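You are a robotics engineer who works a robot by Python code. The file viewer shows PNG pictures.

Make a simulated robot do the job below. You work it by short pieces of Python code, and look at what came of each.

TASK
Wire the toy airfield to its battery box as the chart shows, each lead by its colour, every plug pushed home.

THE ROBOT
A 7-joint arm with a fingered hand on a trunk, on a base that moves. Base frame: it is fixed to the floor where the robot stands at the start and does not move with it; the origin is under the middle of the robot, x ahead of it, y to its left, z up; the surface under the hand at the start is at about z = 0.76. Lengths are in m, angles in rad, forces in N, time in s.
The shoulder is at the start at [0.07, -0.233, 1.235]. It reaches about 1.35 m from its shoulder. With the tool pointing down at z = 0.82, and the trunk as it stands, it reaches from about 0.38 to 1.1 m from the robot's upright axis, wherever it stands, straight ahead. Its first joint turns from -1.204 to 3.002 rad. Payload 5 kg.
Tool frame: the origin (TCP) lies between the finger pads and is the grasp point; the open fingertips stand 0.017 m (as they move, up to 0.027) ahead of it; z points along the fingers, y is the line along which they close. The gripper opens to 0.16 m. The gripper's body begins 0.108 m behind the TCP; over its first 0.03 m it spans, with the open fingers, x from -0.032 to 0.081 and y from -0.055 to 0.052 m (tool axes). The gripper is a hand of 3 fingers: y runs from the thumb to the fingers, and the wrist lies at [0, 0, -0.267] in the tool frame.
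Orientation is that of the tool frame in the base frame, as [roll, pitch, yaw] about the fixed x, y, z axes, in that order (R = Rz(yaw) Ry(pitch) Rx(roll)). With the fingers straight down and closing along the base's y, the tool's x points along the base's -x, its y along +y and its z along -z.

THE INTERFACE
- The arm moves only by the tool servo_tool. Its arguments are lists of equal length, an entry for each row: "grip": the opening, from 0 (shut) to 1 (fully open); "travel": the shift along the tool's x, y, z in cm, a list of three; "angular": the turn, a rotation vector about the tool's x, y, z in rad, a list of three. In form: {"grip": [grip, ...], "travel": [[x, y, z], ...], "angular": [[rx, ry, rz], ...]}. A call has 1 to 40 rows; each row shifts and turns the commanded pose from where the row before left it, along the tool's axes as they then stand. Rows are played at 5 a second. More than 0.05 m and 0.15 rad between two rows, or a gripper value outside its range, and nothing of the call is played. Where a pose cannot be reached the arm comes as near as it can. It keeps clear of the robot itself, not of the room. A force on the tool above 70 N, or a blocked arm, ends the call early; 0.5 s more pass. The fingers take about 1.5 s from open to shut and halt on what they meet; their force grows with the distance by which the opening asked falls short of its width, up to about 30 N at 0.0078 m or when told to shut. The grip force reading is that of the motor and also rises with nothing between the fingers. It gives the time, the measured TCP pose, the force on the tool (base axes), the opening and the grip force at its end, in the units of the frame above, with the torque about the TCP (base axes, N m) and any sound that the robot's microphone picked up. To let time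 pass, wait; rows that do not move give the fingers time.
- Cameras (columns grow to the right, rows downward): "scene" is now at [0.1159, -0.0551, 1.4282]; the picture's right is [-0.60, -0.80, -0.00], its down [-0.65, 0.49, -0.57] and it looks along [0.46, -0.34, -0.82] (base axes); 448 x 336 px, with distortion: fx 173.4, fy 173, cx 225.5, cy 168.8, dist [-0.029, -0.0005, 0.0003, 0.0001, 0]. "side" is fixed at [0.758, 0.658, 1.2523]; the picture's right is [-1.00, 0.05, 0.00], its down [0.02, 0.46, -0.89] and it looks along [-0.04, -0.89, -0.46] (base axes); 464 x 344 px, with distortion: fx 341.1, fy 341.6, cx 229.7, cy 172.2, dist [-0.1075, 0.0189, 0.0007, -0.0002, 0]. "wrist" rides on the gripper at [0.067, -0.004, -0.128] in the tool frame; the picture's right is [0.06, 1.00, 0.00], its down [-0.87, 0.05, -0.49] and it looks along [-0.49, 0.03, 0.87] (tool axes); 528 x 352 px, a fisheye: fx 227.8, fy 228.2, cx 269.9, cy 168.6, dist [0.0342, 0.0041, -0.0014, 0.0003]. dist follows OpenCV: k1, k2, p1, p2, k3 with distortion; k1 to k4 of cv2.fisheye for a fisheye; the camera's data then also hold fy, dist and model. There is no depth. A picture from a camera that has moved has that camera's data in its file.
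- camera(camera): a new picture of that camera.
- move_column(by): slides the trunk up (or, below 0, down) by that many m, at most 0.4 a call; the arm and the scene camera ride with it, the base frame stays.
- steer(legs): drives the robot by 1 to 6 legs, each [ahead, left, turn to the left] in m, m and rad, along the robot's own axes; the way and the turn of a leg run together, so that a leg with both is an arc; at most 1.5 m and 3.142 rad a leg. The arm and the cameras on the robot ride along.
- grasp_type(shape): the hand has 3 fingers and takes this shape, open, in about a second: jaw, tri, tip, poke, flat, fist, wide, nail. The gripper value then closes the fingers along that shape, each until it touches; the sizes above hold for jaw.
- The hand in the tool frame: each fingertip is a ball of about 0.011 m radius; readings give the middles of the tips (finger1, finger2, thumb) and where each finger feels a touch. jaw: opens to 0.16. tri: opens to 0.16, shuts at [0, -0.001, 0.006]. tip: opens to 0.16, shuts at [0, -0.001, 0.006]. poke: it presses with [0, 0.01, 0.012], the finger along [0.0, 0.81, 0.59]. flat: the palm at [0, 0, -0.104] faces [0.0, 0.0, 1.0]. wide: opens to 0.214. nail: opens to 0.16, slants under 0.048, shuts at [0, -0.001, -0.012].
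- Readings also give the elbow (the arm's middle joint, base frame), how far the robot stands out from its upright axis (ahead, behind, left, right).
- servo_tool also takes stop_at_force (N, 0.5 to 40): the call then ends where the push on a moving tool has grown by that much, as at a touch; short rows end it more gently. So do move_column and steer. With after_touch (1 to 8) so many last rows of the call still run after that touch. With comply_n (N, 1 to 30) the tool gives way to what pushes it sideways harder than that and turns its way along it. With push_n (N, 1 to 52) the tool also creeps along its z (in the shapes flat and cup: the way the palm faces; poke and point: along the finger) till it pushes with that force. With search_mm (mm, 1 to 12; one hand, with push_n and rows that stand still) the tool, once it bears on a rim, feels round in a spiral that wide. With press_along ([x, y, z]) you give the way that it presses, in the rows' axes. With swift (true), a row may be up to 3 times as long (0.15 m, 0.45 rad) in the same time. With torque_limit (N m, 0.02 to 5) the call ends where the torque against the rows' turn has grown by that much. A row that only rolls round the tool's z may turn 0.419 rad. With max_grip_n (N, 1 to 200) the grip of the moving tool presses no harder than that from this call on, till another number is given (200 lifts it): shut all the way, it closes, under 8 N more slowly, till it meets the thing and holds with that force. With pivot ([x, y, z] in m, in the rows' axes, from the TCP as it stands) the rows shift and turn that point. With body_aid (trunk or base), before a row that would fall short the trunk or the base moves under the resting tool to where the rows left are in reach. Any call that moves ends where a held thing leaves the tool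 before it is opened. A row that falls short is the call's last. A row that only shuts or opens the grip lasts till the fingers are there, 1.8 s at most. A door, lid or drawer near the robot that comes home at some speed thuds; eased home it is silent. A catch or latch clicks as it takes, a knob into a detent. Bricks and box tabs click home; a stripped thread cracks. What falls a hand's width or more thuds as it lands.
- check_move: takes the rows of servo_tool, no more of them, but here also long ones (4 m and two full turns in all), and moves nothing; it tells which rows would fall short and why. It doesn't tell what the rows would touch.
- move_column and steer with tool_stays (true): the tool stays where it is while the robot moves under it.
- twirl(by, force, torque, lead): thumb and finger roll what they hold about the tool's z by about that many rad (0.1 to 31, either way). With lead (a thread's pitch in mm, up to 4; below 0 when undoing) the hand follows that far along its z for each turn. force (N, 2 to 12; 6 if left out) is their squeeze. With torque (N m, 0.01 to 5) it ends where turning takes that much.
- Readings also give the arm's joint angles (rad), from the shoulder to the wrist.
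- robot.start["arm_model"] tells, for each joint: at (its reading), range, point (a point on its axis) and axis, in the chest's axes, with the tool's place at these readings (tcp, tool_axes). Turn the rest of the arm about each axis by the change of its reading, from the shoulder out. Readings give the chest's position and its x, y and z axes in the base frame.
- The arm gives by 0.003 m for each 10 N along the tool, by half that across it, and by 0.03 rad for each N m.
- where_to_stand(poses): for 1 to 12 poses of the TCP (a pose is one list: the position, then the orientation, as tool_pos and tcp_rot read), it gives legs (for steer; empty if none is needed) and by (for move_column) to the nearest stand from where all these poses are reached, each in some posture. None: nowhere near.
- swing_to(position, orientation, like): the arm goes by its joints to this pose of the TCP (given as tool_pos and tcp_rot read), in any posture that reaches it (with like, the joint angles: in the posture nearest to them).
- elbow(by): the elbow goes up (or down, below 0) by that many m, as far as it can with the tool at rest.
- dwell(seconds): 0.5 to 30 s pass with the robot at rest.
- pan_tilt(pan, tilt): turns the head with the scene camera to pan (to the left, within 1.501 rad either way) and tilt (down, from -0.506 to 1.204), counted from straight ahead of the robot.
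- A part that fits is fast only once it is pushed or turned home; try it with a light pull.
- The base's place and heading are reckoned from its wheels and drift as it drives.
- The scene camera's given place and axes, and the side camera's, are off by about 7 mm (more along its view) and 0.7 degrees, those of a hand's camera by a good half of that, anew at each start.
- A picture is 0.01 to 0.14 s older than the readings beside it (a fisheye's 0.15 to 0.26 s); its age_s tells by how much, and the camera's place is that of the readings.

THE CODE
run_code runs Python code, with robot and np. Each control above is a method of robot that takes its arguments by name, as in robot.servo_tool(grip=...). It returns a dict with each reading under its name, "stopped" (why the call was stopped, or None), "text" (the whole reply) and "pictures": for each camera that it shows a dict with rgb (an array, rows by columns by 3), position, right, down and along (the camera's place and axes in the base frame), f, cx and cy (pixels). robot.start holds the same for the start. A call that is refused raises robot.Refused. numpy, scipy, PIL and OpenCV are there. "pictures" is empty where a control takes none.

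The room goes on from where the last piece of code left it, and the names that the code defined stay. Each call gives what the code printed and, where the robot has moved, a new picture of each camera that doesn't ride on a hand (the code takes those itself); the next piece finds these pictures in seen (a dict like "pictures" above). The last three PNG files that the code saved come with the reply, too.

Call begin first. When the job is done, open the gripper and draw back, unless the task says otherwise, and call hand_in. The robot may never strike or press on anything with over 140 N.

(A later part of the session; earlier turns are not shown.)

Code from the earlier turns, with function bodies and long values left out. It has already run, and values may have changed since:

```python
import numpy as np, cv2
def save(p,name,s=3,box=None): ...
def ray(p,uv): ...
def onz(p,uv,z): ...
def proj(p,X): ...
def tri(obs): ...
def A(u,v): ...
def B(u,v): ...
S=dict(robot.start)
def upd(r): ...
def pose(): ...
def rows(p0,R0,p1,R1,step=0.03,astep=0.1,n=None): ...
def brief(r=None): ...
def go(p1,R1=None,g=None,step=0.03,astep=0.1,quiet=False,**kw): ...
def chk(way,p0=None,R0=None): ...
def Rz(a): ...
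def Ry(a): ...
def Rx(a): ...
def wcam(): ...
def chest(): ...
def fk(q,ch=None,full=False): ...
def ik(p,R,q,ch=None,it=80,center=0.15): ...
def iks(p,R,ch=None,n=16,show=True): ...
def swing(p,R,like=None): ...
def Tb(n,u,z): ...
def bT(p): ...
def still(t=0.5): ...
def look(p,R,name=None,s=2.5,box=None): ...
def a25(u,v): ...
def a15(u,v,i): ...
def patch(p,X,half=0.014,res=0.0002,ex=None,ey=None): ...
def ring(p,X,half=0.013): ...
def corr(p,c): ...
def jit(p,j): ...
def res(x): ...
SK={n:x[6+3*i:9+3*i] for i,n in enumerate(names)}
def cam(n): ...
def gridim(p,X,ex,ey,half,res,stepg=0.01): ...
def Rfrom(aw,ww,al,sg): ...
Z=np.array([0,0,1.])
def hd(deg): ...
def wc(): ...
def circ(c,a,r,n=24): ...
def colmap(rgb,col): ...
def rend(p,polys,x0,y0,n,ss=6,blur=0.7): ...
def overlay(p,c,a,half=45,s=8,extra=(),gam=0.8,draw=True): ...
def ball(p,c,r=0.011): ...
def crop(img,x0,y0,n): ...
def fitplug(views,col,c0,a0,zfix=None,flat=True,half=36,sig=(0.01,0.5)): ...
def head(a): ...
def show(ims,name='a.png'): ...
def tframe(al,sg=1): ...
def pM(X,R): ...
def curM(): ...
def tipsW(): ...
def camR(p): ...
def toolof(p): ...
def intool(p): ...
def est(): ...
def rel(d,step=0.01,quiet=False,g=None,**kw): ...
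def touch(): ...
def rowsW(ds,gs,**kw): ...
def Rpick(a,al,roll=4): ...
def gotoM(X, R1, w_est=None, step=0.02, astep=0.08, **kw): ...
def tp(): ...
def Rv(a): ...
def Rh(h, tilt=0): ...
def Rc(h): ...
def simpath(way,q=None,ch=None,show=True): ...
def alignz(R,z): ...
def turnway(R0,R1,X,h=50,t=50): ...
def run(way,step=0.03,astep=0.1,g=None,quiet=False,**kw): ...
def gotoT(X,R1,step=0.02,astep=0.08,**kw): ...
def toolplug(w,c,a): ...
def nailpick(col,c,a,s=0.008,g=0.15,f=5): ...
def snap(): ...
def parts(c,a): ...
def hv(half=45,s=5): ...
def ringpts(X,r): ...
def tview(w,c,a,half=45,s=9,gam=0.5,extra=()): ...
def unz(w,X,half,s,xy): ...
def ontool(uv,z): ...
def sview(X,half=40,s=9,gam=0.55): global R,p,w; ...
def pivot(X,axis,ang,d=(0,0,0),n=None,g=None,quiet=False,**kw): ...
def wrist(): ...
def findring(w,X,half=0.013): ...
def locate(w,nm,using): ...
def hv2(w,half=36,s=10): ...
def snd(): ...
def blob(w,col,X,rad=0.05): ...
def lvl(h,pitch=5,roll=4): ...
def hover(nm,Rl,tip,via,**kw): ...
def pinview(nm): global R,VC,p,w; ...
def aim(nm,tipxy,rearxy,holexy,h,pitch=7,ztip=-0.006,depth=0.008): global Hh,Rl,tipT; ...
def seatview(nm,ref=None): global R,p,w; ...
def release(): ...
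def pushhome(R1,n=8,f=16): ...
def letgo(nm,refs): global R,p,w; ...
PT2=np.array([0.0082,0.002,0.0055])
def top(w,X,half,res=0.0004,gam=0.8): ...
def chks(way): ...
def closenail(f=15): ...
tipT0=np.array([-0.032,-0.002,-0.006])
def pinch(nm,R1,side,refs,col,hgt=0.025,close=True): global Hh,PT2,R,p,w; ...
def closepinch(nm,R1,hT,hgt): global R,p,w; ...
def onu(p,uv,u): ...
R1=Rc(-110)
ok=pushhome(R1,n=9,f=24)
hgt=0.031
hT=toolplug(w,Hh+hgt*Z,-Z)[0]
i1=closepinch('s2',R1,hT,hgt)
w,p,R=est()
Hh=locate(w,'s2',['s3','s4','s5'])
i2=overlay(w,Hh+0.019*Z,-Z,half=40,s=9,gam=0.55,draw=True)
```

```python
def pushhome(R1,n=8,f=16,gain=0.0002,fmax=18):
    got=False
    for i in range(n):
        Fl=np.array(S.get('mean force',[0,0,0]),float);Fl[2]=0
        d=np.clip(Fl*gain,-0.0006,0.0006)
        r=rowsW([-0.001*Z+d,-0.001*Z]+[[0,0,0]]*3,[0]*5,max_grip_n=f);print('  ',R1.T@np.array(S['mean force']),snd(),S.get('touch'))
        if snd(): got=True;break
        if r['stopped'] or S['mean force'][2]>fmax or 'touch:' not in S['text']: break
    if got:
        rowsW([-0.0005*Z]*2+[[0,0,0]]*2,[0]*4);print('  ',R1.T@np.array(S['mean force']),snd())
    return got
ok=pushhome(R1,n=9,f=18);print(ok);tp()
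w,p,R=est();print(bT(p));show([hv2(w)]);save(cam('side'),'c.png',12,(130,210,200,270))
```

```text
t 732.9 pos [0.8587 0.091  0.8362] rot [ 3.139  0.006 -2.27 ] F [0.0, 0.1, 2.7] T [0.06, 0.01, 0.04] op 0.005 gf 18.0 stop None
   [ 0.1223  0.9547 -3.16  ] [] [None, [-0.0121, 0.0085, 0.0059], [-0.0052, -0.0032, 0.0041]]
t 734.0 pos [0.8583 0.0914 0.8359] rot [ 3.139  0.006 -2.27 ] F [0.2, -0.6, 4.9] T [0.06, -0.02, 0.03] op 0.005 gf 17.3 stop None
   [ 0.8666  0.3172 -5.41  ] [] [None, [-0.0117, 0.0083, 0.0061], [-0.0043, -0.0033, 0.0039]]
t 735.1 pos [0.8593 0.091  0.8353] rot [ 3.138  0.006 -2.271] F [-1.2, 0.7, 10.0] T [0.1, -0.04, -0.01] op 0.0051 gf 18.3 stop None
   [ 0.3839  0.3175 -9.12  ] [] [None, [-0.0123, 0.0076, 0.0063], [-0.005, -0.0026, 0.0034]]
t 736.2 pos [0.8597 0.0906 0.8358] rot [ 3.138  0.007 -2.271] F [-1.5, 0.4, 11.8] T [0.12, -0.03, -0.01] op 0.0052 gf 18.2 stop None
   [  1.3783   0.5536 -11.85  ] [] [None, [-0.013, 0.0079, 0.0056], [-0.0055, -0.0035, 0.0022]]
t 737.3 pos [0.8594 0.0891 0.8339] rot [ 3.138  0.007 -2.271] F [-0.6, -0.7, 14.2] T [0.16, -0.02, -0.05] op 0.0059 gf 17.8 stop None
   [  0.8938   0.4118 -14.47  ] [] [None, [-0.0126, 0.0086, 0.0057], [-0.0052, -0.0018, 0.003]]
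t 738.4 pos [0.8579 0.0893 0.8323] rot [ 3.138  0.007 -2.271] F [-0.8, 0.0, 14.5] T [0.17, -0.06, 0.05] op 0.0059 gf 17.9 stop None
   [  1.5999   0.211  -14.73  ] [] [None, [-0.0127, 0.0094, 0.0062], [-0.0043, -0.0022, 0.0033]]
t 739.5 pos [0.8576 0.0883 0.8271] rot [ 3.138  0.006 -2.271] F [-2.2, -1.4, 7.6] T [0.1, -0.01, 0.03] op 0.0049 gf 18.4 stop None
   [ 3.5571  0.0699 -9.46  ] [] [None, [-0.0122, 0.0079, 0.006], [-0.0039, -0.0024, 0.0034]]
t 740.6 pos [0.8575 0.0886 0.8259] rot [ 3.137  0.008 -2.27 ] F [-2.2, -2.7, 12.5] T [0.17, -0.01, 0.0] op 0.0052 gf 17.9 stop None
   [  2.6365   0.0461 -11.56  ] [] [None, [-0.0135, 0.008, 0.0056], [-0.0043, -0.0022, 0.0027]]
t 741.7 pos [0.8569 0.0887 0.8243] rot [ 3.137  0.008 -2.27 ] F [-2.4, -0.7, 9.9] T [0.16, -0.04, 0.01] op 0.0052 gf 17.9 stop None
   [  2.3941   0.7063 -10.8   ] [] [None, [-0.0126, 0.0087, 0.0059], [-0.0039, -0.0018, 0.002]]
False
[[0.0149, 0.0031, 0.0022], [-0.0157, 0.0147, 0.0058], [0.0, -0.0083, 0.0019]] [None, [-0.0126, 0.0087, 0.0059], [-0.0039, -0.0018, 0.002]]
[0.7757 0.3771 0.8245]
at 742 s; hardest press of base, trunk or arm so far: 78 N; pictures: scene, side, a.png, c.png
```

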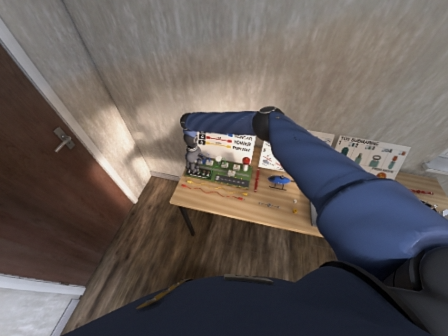

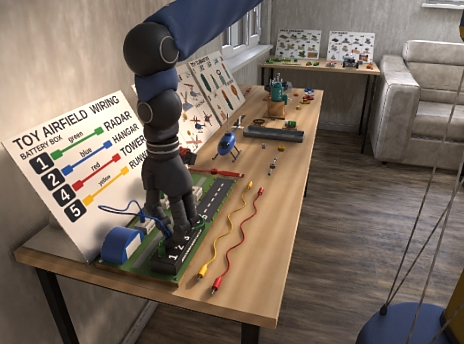

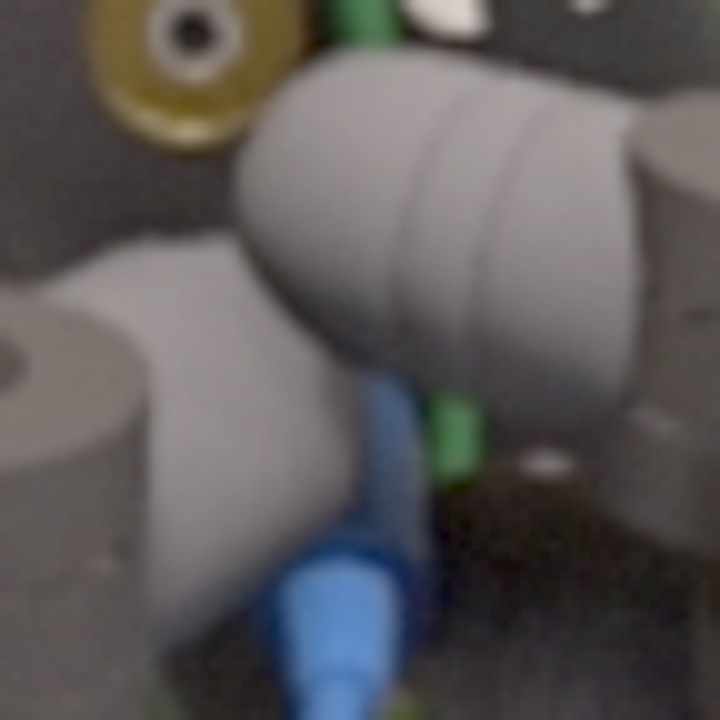

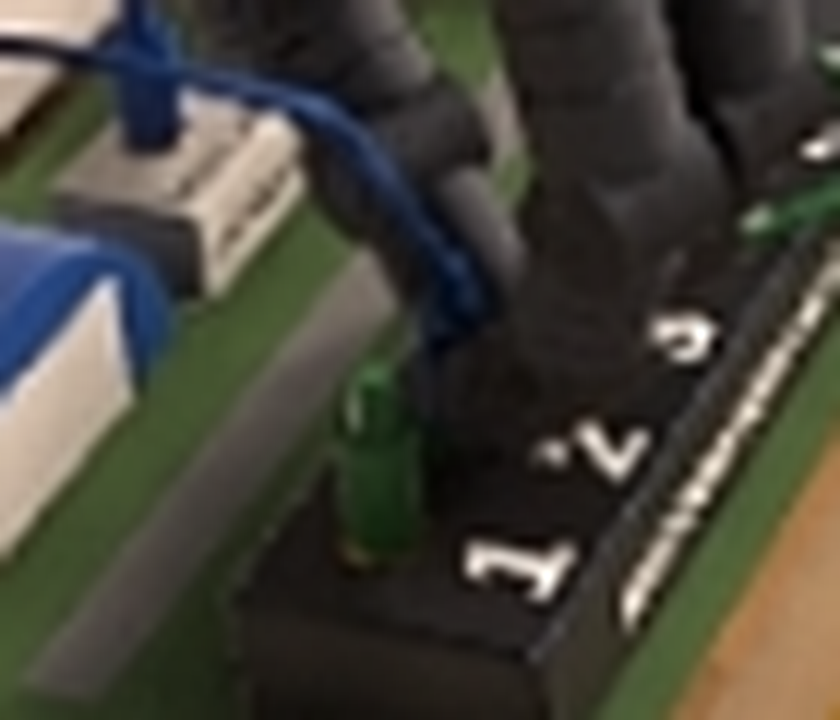

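```python
rowsW([0.001*Z]*3+[[0,0,0]]*3,[0,0.05,0.1,0.17,0.17,0.17]);tp();print(snd(),R1.T@np.array(S['mean force']))
w,p,R=est();Hh=locate(w,'s2',['s3','s4','s5']);i1=overlay(w,Hh+0.019*Z,-Z,half=40,s=9,gam=0.6,draw=True)
rel(0.05*Z,step=0.01,stop_at_force=4);still()
w,p,R=est();Hh=locate(w,'s2',['s3','s4','s5']);show([i1,overlay(w,Hh+0.019*Z,-Z,half=40,s=9,gam=0.6,draw=True)])
save(cam('side'),'c.png',12,(130,210,200,270))
```

```text
t 743.4 pos [0.8562 0.0878 0.823 ] rot [ 3.136  0.002 -2.27 ] F [0.0, -0.1, 0.1] T [-0.01, 0.02, -0.03] op 0.0268 gf 0.1 stop None
[[0.0154, 0.0241, 0.0067], [-0.0153, 0.0236, 0.0066], [-0.0005, -0.0253, 0.0047]] no touch
['heard: snap'] [ 0.1856 -0.0122 -0.21  ]
offset mm [-1.1  0.7  0. ] 3
t 745.8 pos [0.8573 0.0891 0.8722] rot [ 3.138  0.002 -2.27 ] F [-0.1, 0.0, 0.2] T [0.02, -0.03, -0.02] op 0.0271 gf 0.0 stop None
offset mm [-1.4 -0.6  0. ] 3
at 746 s; hardest press of base, trunk or arm so far: 78 N; pictures: scene, side, a.png, c.png
```

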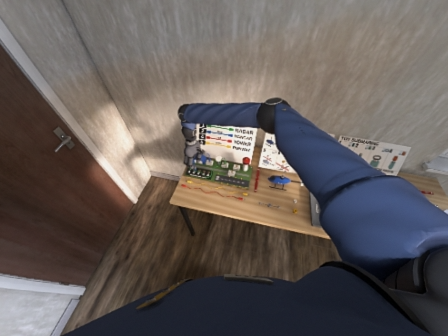

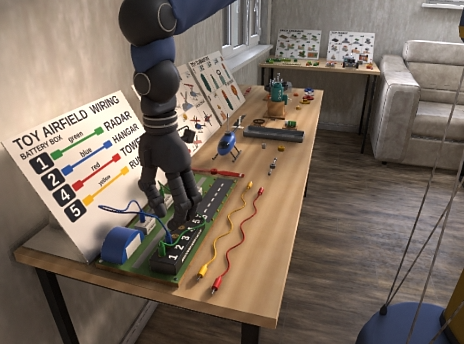

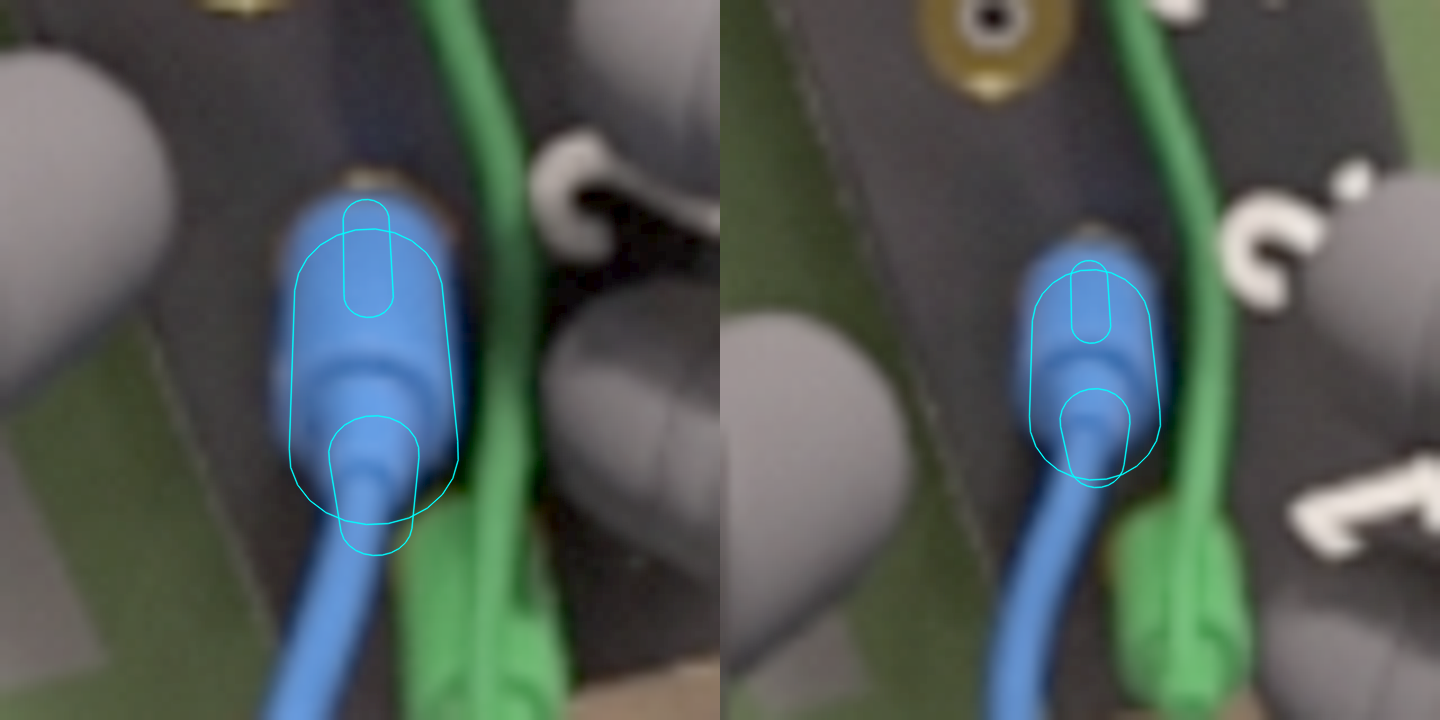

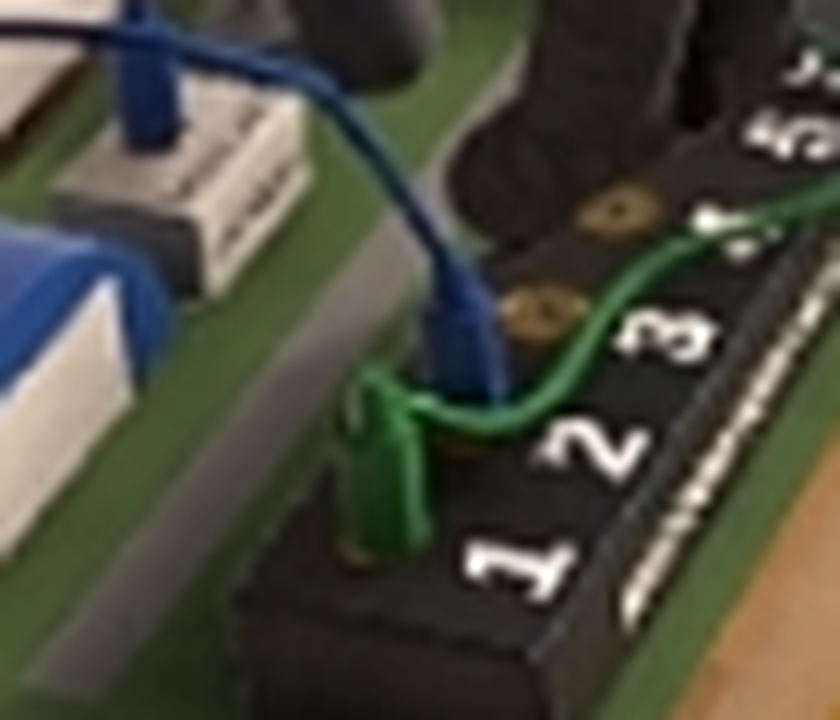

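```python
i1=overlay(w,Hh+0.012*Z,-Z,half=40,s=9,gam=0.6,draw=True)
H1=locate(w,'s1',['s3','s4','s5']);i2=overlay(w,H1+0.012*Z,-Z,half=40,s=9,gam=0.6,draw=True)
show([i1,i2],'c.png')
R1=Rc(-90)
run([(Tb(.76,.375,.92),pose()[1]),(Tb(.665,.38,.92),R1)],quiet=True)
upd(robot.grasp_type(shape='nail'))
rowsW([[0,0,0]]*6,[0.16]*6,max_grip_n=15)
go(Tb(.665,.39,.85),quiet=True);still()
w,p,R=est();c2,a2=blob(w,'red',Tb(.665,.42,.766),rad=0.03);c2,a2=fitplug([w],'red',c2,a2,zfix=0.766);print(bT(c2),head(a2))
cy,ay=blob(w,'yellow',Tb(.70,.403,.766),rad=0.03);cy,ay=fitplug([w],'yellow',cy,ay,zfix=0.766);print(bT(cy),head(ay))
show([top(w,Tb(.68,.37,.762),0.12)]);save(w,'b.png',2)
```

```text
offset mm [-1.4 -0.6  0. ] 3
t 752.4 pos [0.7515 0.1283 0.9177] rot [-3.14  -0.005 -1.918] F [0.1, 0.3, 0.0] T [0.0, 0.0, 0.02] op 0.0256 gf 0.1 stop None
[0.6588 0.4299 0.766 ] 90.12473828896815
[0.6986 0.4071 0.766 ] 90.38594528565393
at 754 s; hardest press of base, trunk or arm so far: 78 N; pictures: scene, side, c.png, a.png, b.png
```

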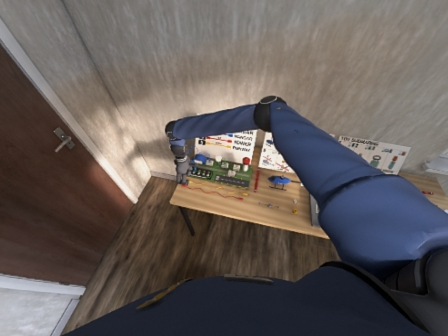

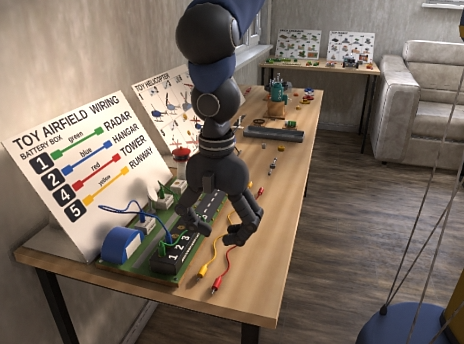

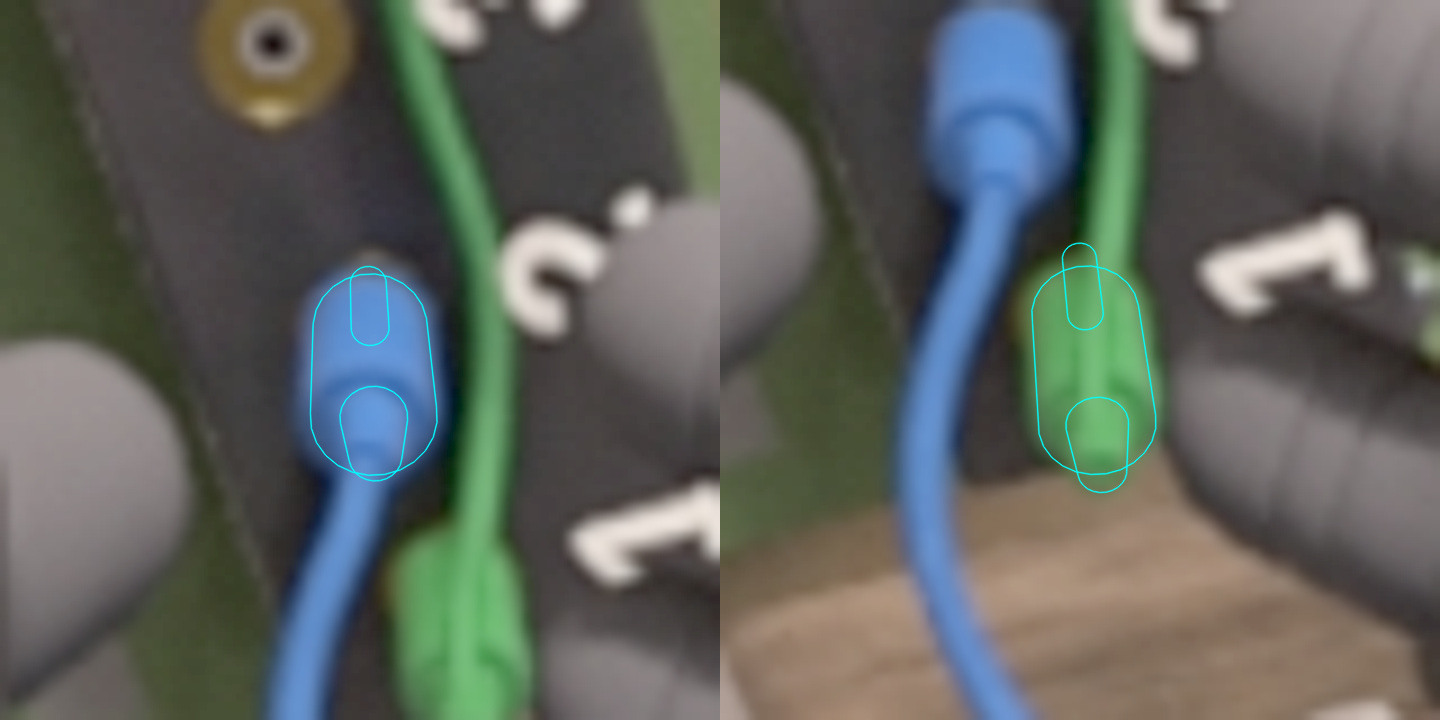

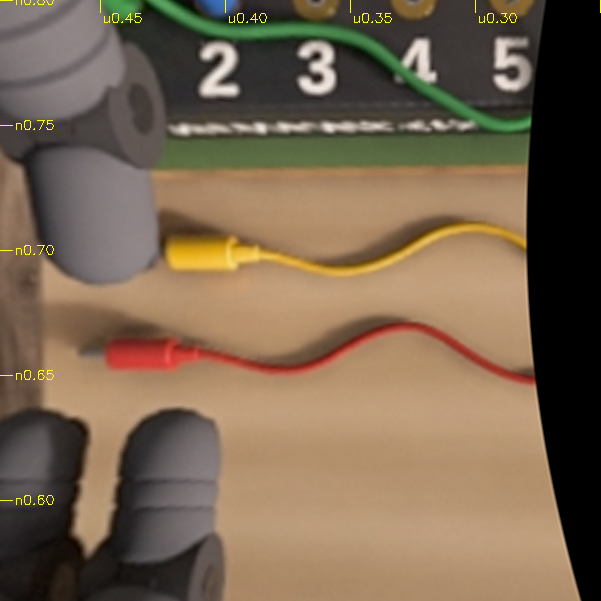

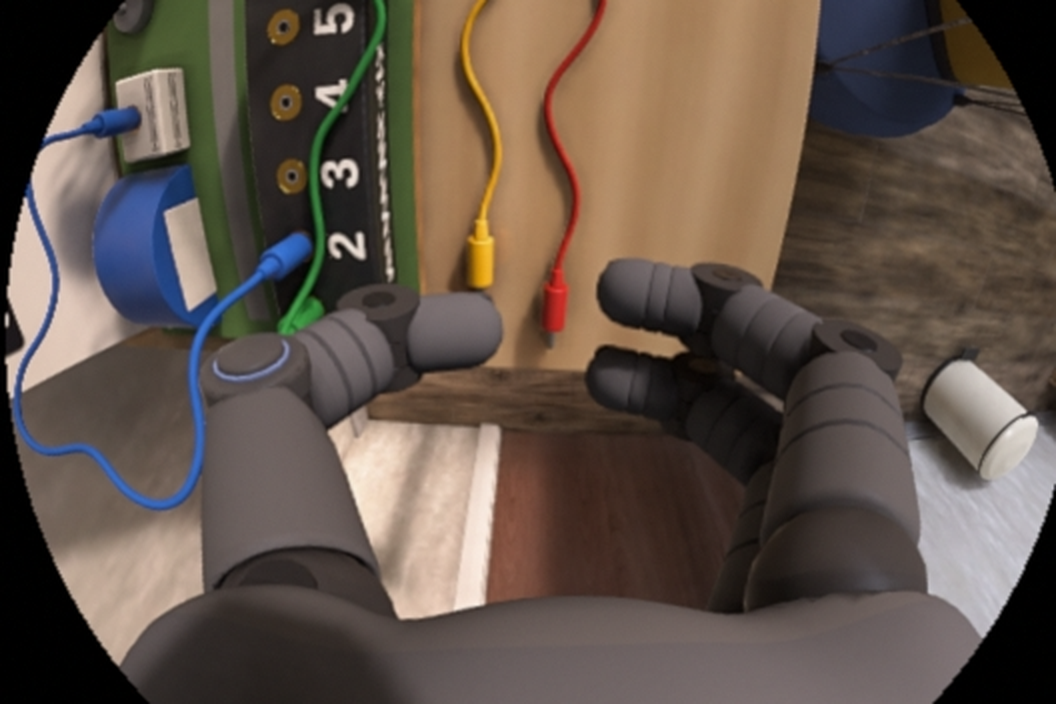

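```python
go(Tb(.66,.42,.88),quiet=True)
upd(robot.grasp_type(shape='tip'))
rowsW([[0,0,0]]*6,[0.5]*6);tp()
R1=Rc(180);TH_=np.array(S['fingertips'][2])
X=Tb(.679,.424,.80)
way=[(Tb(.66,.47,.88),Rc(-135)),(X+0.05*Z-R1@TH_,R1),(X-R1@TH_,R1)]
print(chks(way+[(X-0.03*Z-R1@TH_,R1),(X-0.03*Z-0.06*hd(0)-R1@TH_,R1)]))
run(way,step=0.02);still()
w,p,R=est();print(bT(p+R@TH_))
c2,a2=fitplug([w],'red',c2,a2,zfix=0.766);print(bT(c2),head(a2))
save(w,'a.png',2);save(cam('side'),'b.png',7,(130,200,290,330))
```

```text
t 758.7 pos [0.7641 0.1688 0.8805] rot [-3.14  -0.006 -1.916] F [0.4, 0.4, 0.2] T [-0.01, 0.02, -0.01] op 0.0793 gf 0.0 stop None
[[0.0154, 0.0502, 0.0064], [-0.0148, 0.0504, 0.006], [-0.0002, -0.0522, 0.0047]] no touch
(9, 'every row is in reach')
t 763.1 pos [0.8006 0.2159 0.8052] rot [3.136 0.002 2.793] F [-0.4, 0.3, 0.4] T [0.0, 0.01, 0.03] op 0.0793 gf 0.0 stop None
[1.203, -0.117, -1.728, 0.885, -1.243, -0.22, 1.346] [0.6  0.08 1.3 ]
[0.6791 0.4244 0.7993]
[0.6588 0.4282 0.766 ] 89.60962403791142
at 764 s; hardest press of base, trunk or arm so far: 78 N; pictures: scene, side, a.png, b.png
```

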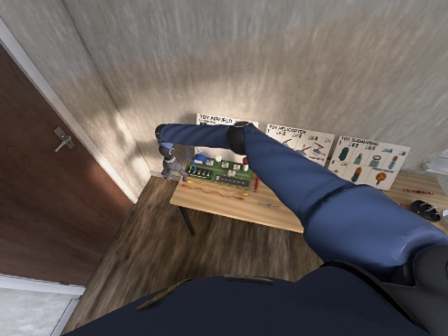

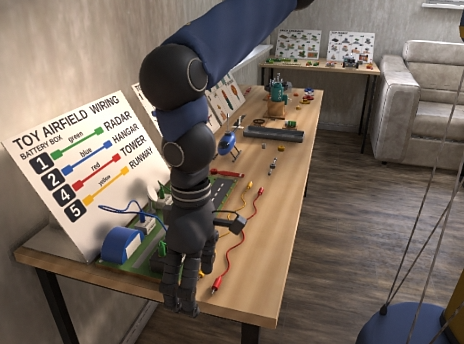

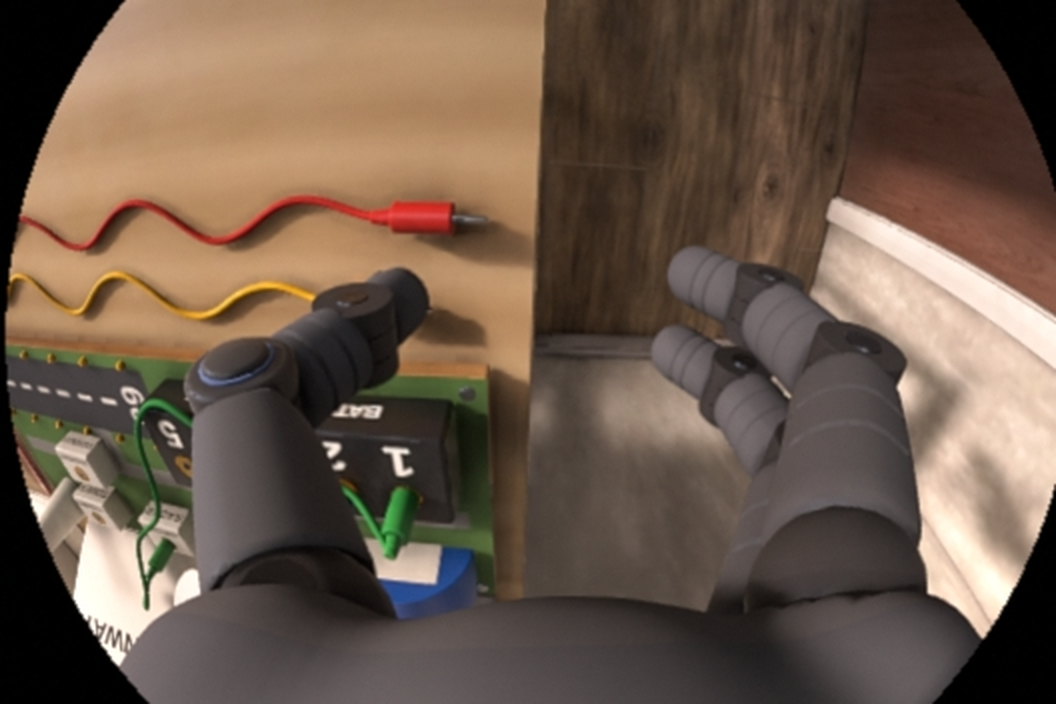

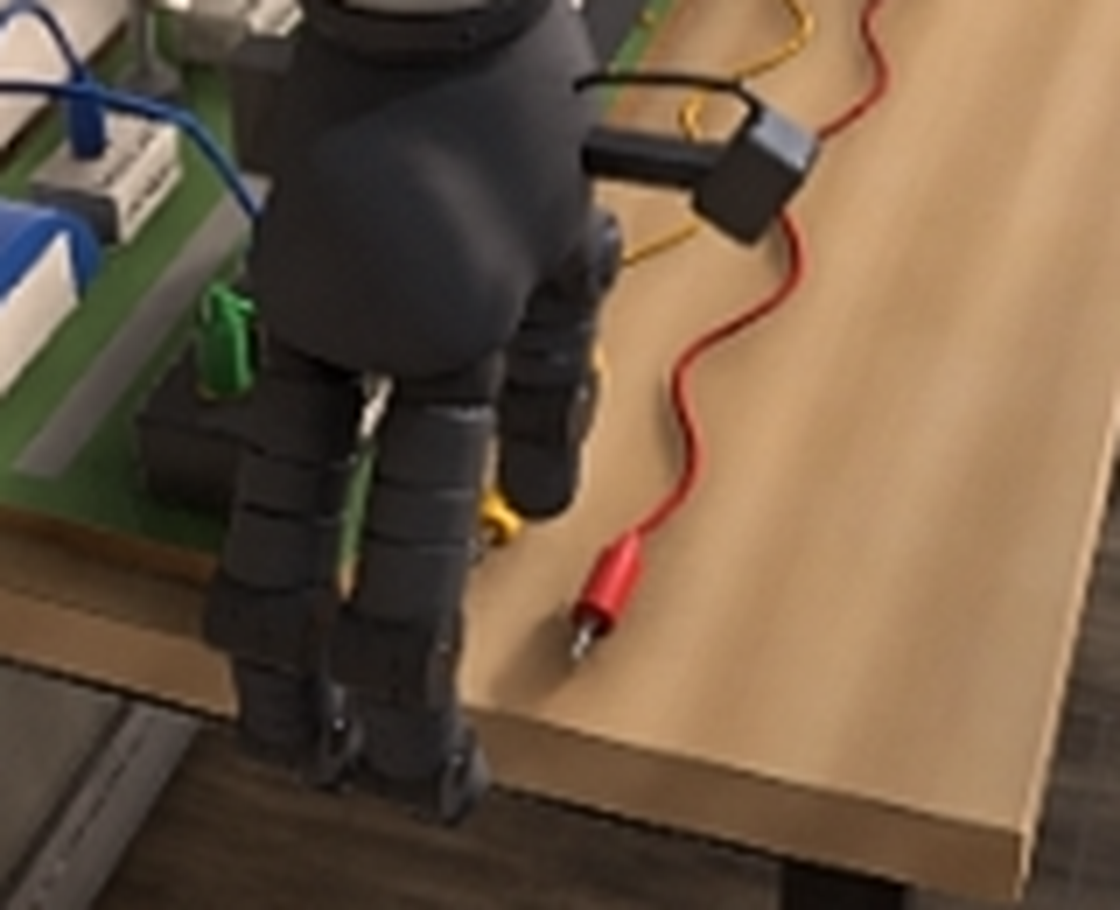

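```python
gotoT(Tb(.679,.422,.7728)-R1@TH_,R1,step=0.004,stop_at_force=3);tp()
rel(-0.03*hd(0),step=0.004,stop_at_force=4);tp()
w,p,R=est();i1=top(w,Tb(.65,.40,.766),0.08)
show([i1]);save(w,'b.png',2)
```

```text
t 765.6 pos [0.8003 0.2132 0.7788] rot [ 3.14  -0.004  2.792] F [0.3, -1.0, 0.1] T [0.03, 0.0, 0.02] op 0.0793 gf 0.1 stop None
[[0.0154, 0.0502, 0.0064], [-0.0148, 0.0504, 0.006], [-0.0002, -0.0522, 0.0047]] no touch
t 767.6 pos [0.773  0.2229 0.7776] rot [-3.141  0.     2.794] F [0.2, 0.3, -0.3] T [-0.01, 0.04, 0.02] op 0.0793 gf 0.0 stop None
[[0.0154, 0.0502, 0.0064], [-0.0148, 0.0504, 0.006], [-0.0002, -0.0522, 0.0047]] no touch
at 768 s; hardest press of base, trunk or arm so far: 78 N; pictures: scene, side, a.png, b.png
```

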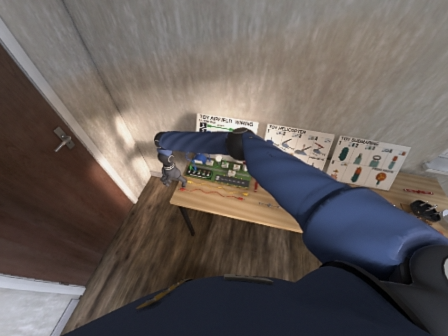

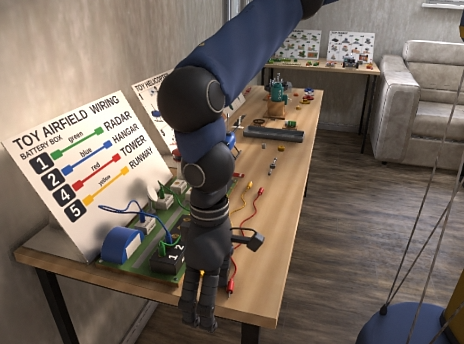

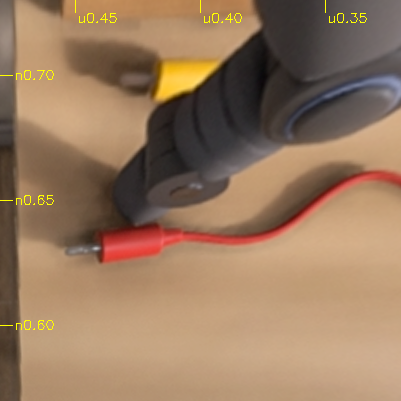

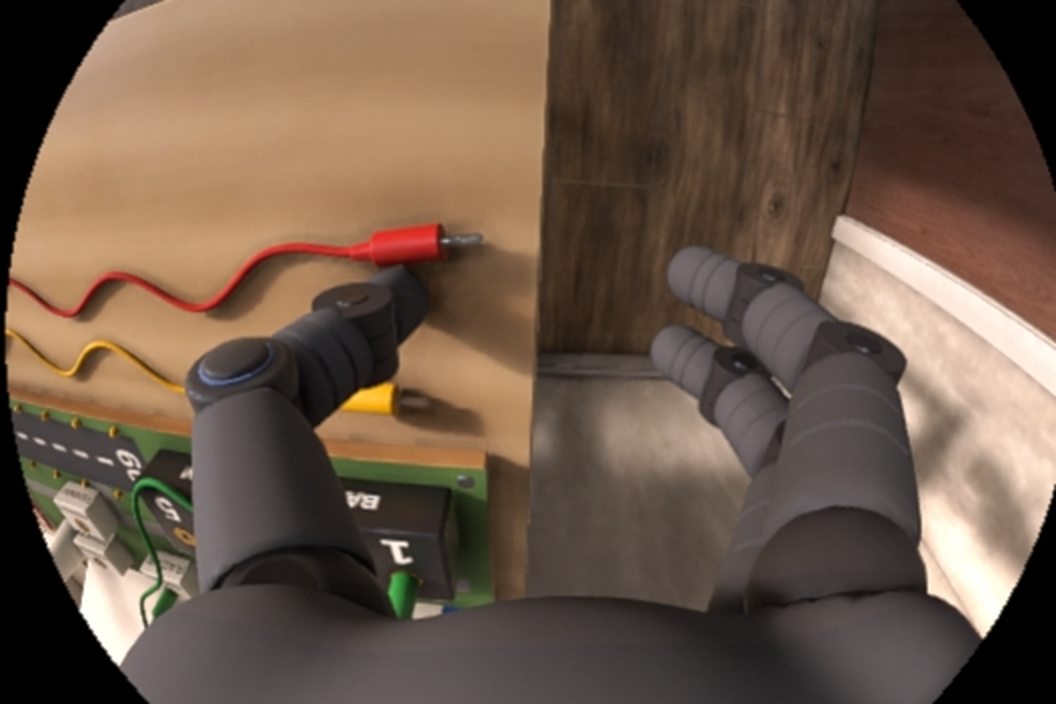

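```python
rel(-0.025*hd(0)-0.002*hd(90),step=0.004,stop_at_force=4,quiet=True)
rel(0.004*hd(0),quiet=True);rel(0.07*Z,step=0.02,quiet=True)
go(Tb(.61,.41,.88),Rc(-135),quiet=True);go(Tb(.61,.39,.88),Rc(-80),quiet=True)
upd(robot.grasp_type(shape='nail'))
rowsW([[0,0,0]]*6,[0.16]*6,max_grip_n=15)
go(Tb(.61,.40,.82),quiet=True);still()
w,p,R=est();c2,a2=blob(w,'red',Tb(.608,.42,.766),rad=0.03);c2,a2=fitplug([w],'red',c2,a2,zfix=0.766);print(bT(c2),head(a2))
show([top(w,Tb(.66,.37,.762),0.12)]);save(w,'b.png',2)
```

```text
t 780.6 pos [0.707  0.1588 0.8802] rot [ 3.14  -0.001 -1.747] F [0.3, 0.4, 0.2] T [0.01, -0.02, 0.01] op 0.0245 gf 0.0 stop None
[0.6082 0.4217 0.766 ] 110.1515345179178
at 782 s; hardest press of base, trunk or arm so far: 78 N; pictures: scene, side, a.png, b.png
```

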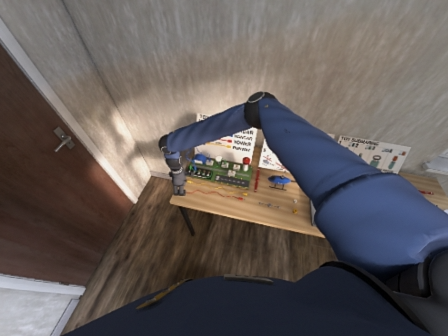

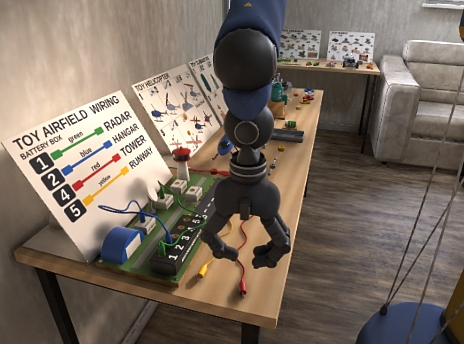

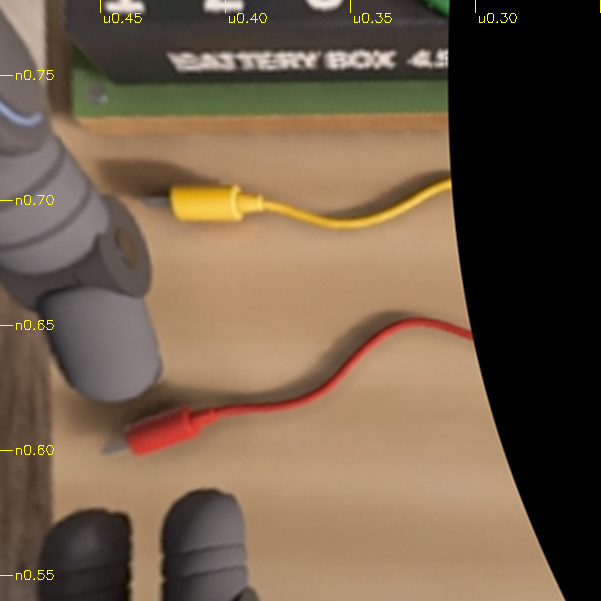

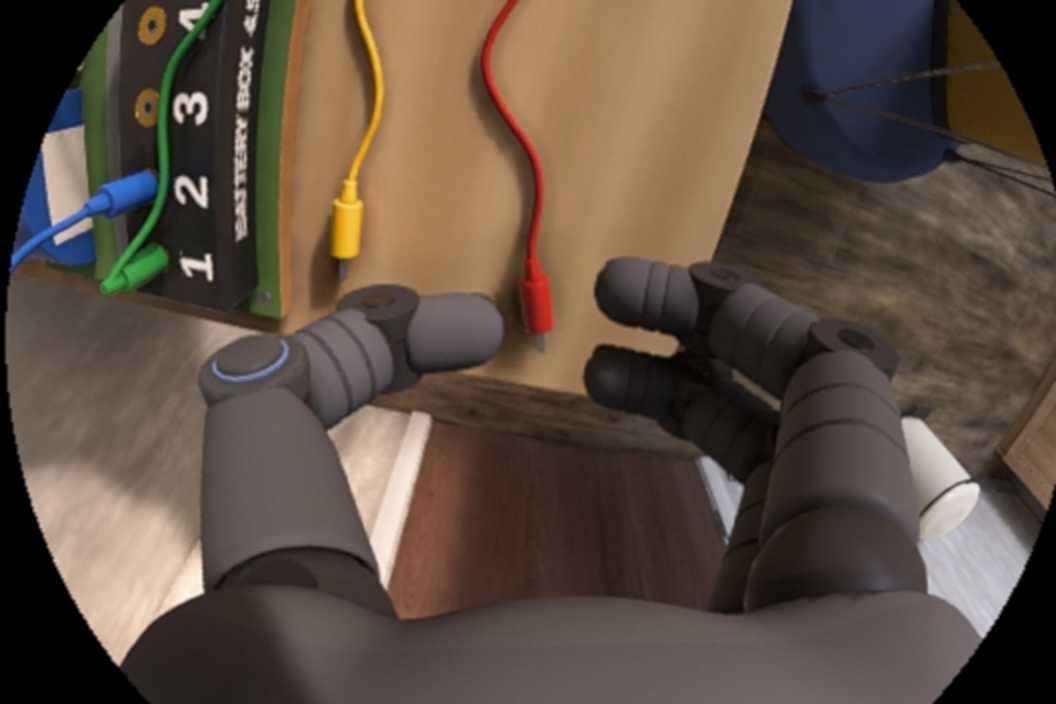

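```python
c2,a2,i1=nailpick('red',c2,a2,s=0.0078)
show([i1])
Rl=lvl(45,5,6);Xg=Tb(.68,.33,.87)
via=[(Tb(.62,.40,.81),pose()[1]),(Xg,pose()[1])]+turnway(pose()[1],Rl,Xg)
print(chks(via+[(SK['s4']+0.03*Z-Rl@tipT0,Rl),(SK['s4']-0.008*Z-Rl@tipT0,Rl)]))
```

```text
plug [0.6085 0.4214 0.766 ] 109.00858967276932 (array([-0.009 , -0.0014,  0.0111]), array([-0.9997, -0.0228, -0.0001]))
plug [0.6081 0.4223 0.766 ] 109.34993615626806 (array([-0.0072,  0.0002, -0.0002]), array([-1.    ,  0.0002,  0.0033]))
t 787.5 pos [0.7138 0.1815 0.7584] rot [ 3.138  0.001 -1.582] F [-0.2, -0.3, 0.0] T [0.04, 0.0, -0.01] op 0.0243 gf 0.1 stop None
[[0.0147, 0.0236, -0.0112], [-0.0154, 0.0227, -0.0101], [0.0, -0.023, -0.0126]] no touch
(28, 'every row is in reach')
at 788 s; hardest press of base, trunk or arm so far: 78 N; pictures: scene, side, a.png
```

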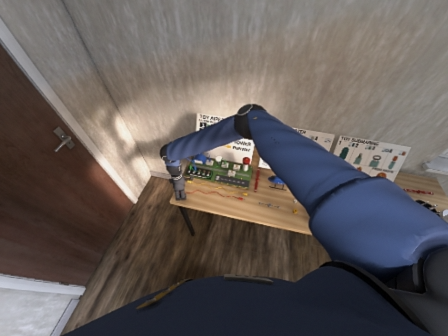

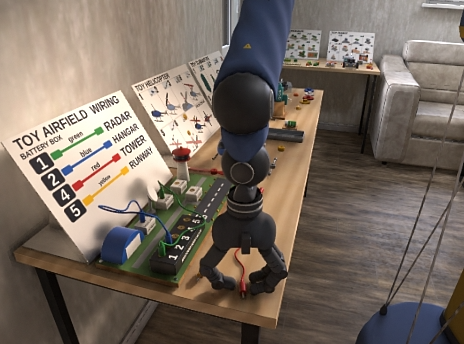

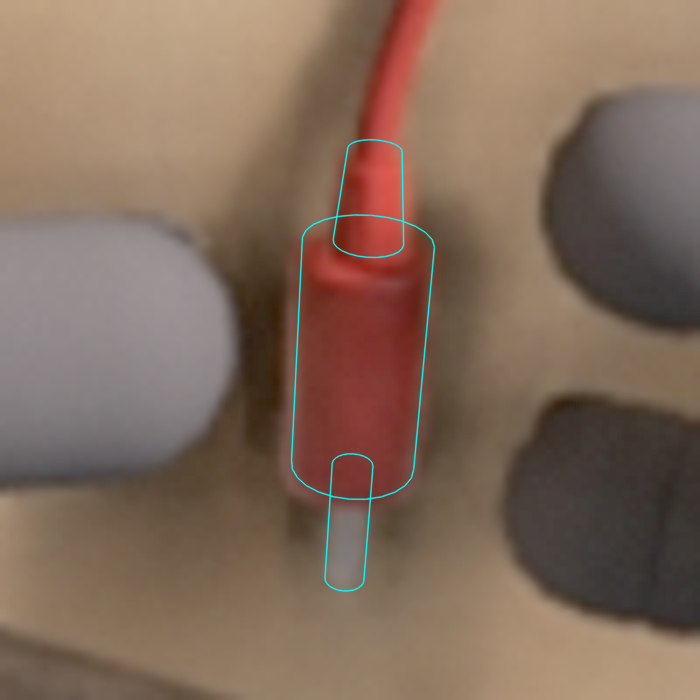

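```python
ims=closenail(15);show(ims)
```

```text
t 789.4 pos [0.7138 0.1814 0.7589] rot [ 3.14   0.002 -1.582] F [-0.7, 0.2, 2.6] T [-0.02, -0.02, 0.0] op 0.0239 gf 0.0 stop None
[[0.015, 0.0212, -0.0124], [-0.0144, 0.0214, -0.0118], [0.0, -0.023, -0.0126]] [[0.0155, 0.0164, -0.0007], None, [-0.0007, -0.0248, -0.0014]]
t 791.2 pos [0.713  0.181  0.7589] rot [ 3.141  0.002 -1.581] F [-0.2, 1.0, 2.4] T [0.01, 0.01, 0.04] op 0.0051 gf 15.6 stop None
[[0.0148, 0.0108, -0.0119], [-0.0148, 0.0129, -0.0125], [0.0004, -0.0152, -0.0142]] [[0.0136, 0.0026, -0.0084], [-0.0145, 0.0046, -0.0099], [-0.0011, -0.0075, -0.0105]]
t 792.1 pos [0.7147 0.18   0.7702] rot [ 3.139  0.002 -1.582] F [0.8, 0.3, -0.2] T [0.01, -0.02, 0.01] op 0.0048 gf 14.1 stop None
[[0.0148, 0.0108, -0.0119], [-0.0148, 0.0129, -0.0125], [0.0004, -0.0152, -0.0142]] [[0.0135, 0.0036, -0.009], [-0.0135, 0.0043, -0.0099], [-0.0011, -0.0064, -0.0105]]
at 792 s; hardest press of base, trunk or arm so far: 78 N; pictures: scene, side, a.png
```

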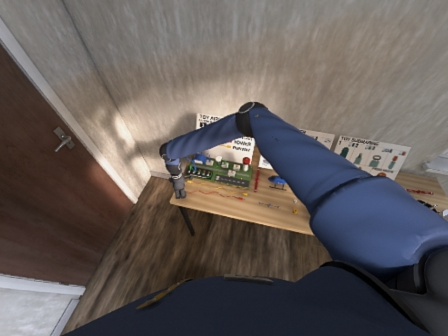

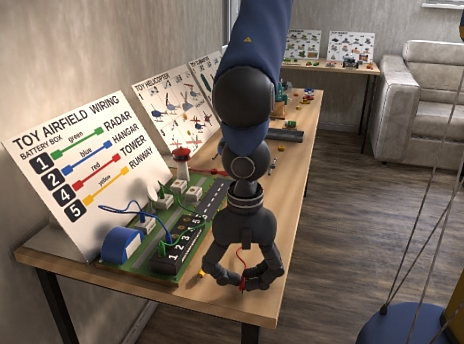

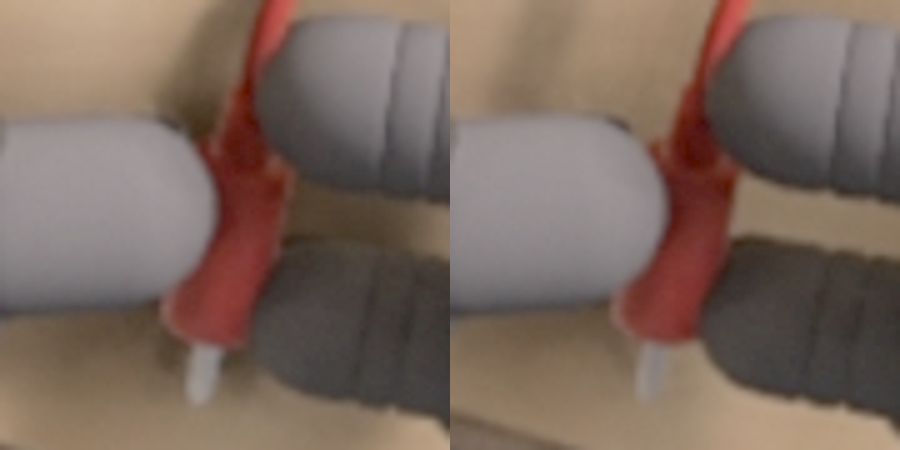

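```python
via=[(Tb(.62,.40,.81),pose()[1]),(Xg,pose()[1])]+turnway(pose()[1],Rl,Xg)
w=hover('s4',Rl,tipT0,via)
save(cam('side'),'c.png',7,(110,170,290,300))
```

```text
t 804.6 pos [0.8466 0.0401 0.8448] rot [ 2.21  -1.437  1.364] F [0.0, 1.1, -0.2] T [-0.02, 0.01, -0.05] op 0.0034 gf 14.6 stop None
[0.361, 0.407, -1.134, 1.452, 0.546, -0.099, 2.051] [ 0.4  -0.31  1.02]
[[0.0154, 0.0104, -0.0132], [-0.0148, 0.0114, -0.0125], [0.0004, -0.0152, -0.0142]] [[0.0126, 0.0021, -0.0045], [-0.0142, 0.0047, -0.0088], [-0.0025, -0.0055, -0.0077]]
wrist [0.592  0.1412 0.8662]
at 806 s; hardest press of base, trunk or arm so far: 78 N; pictures: scene, side, a.png, c.png
```

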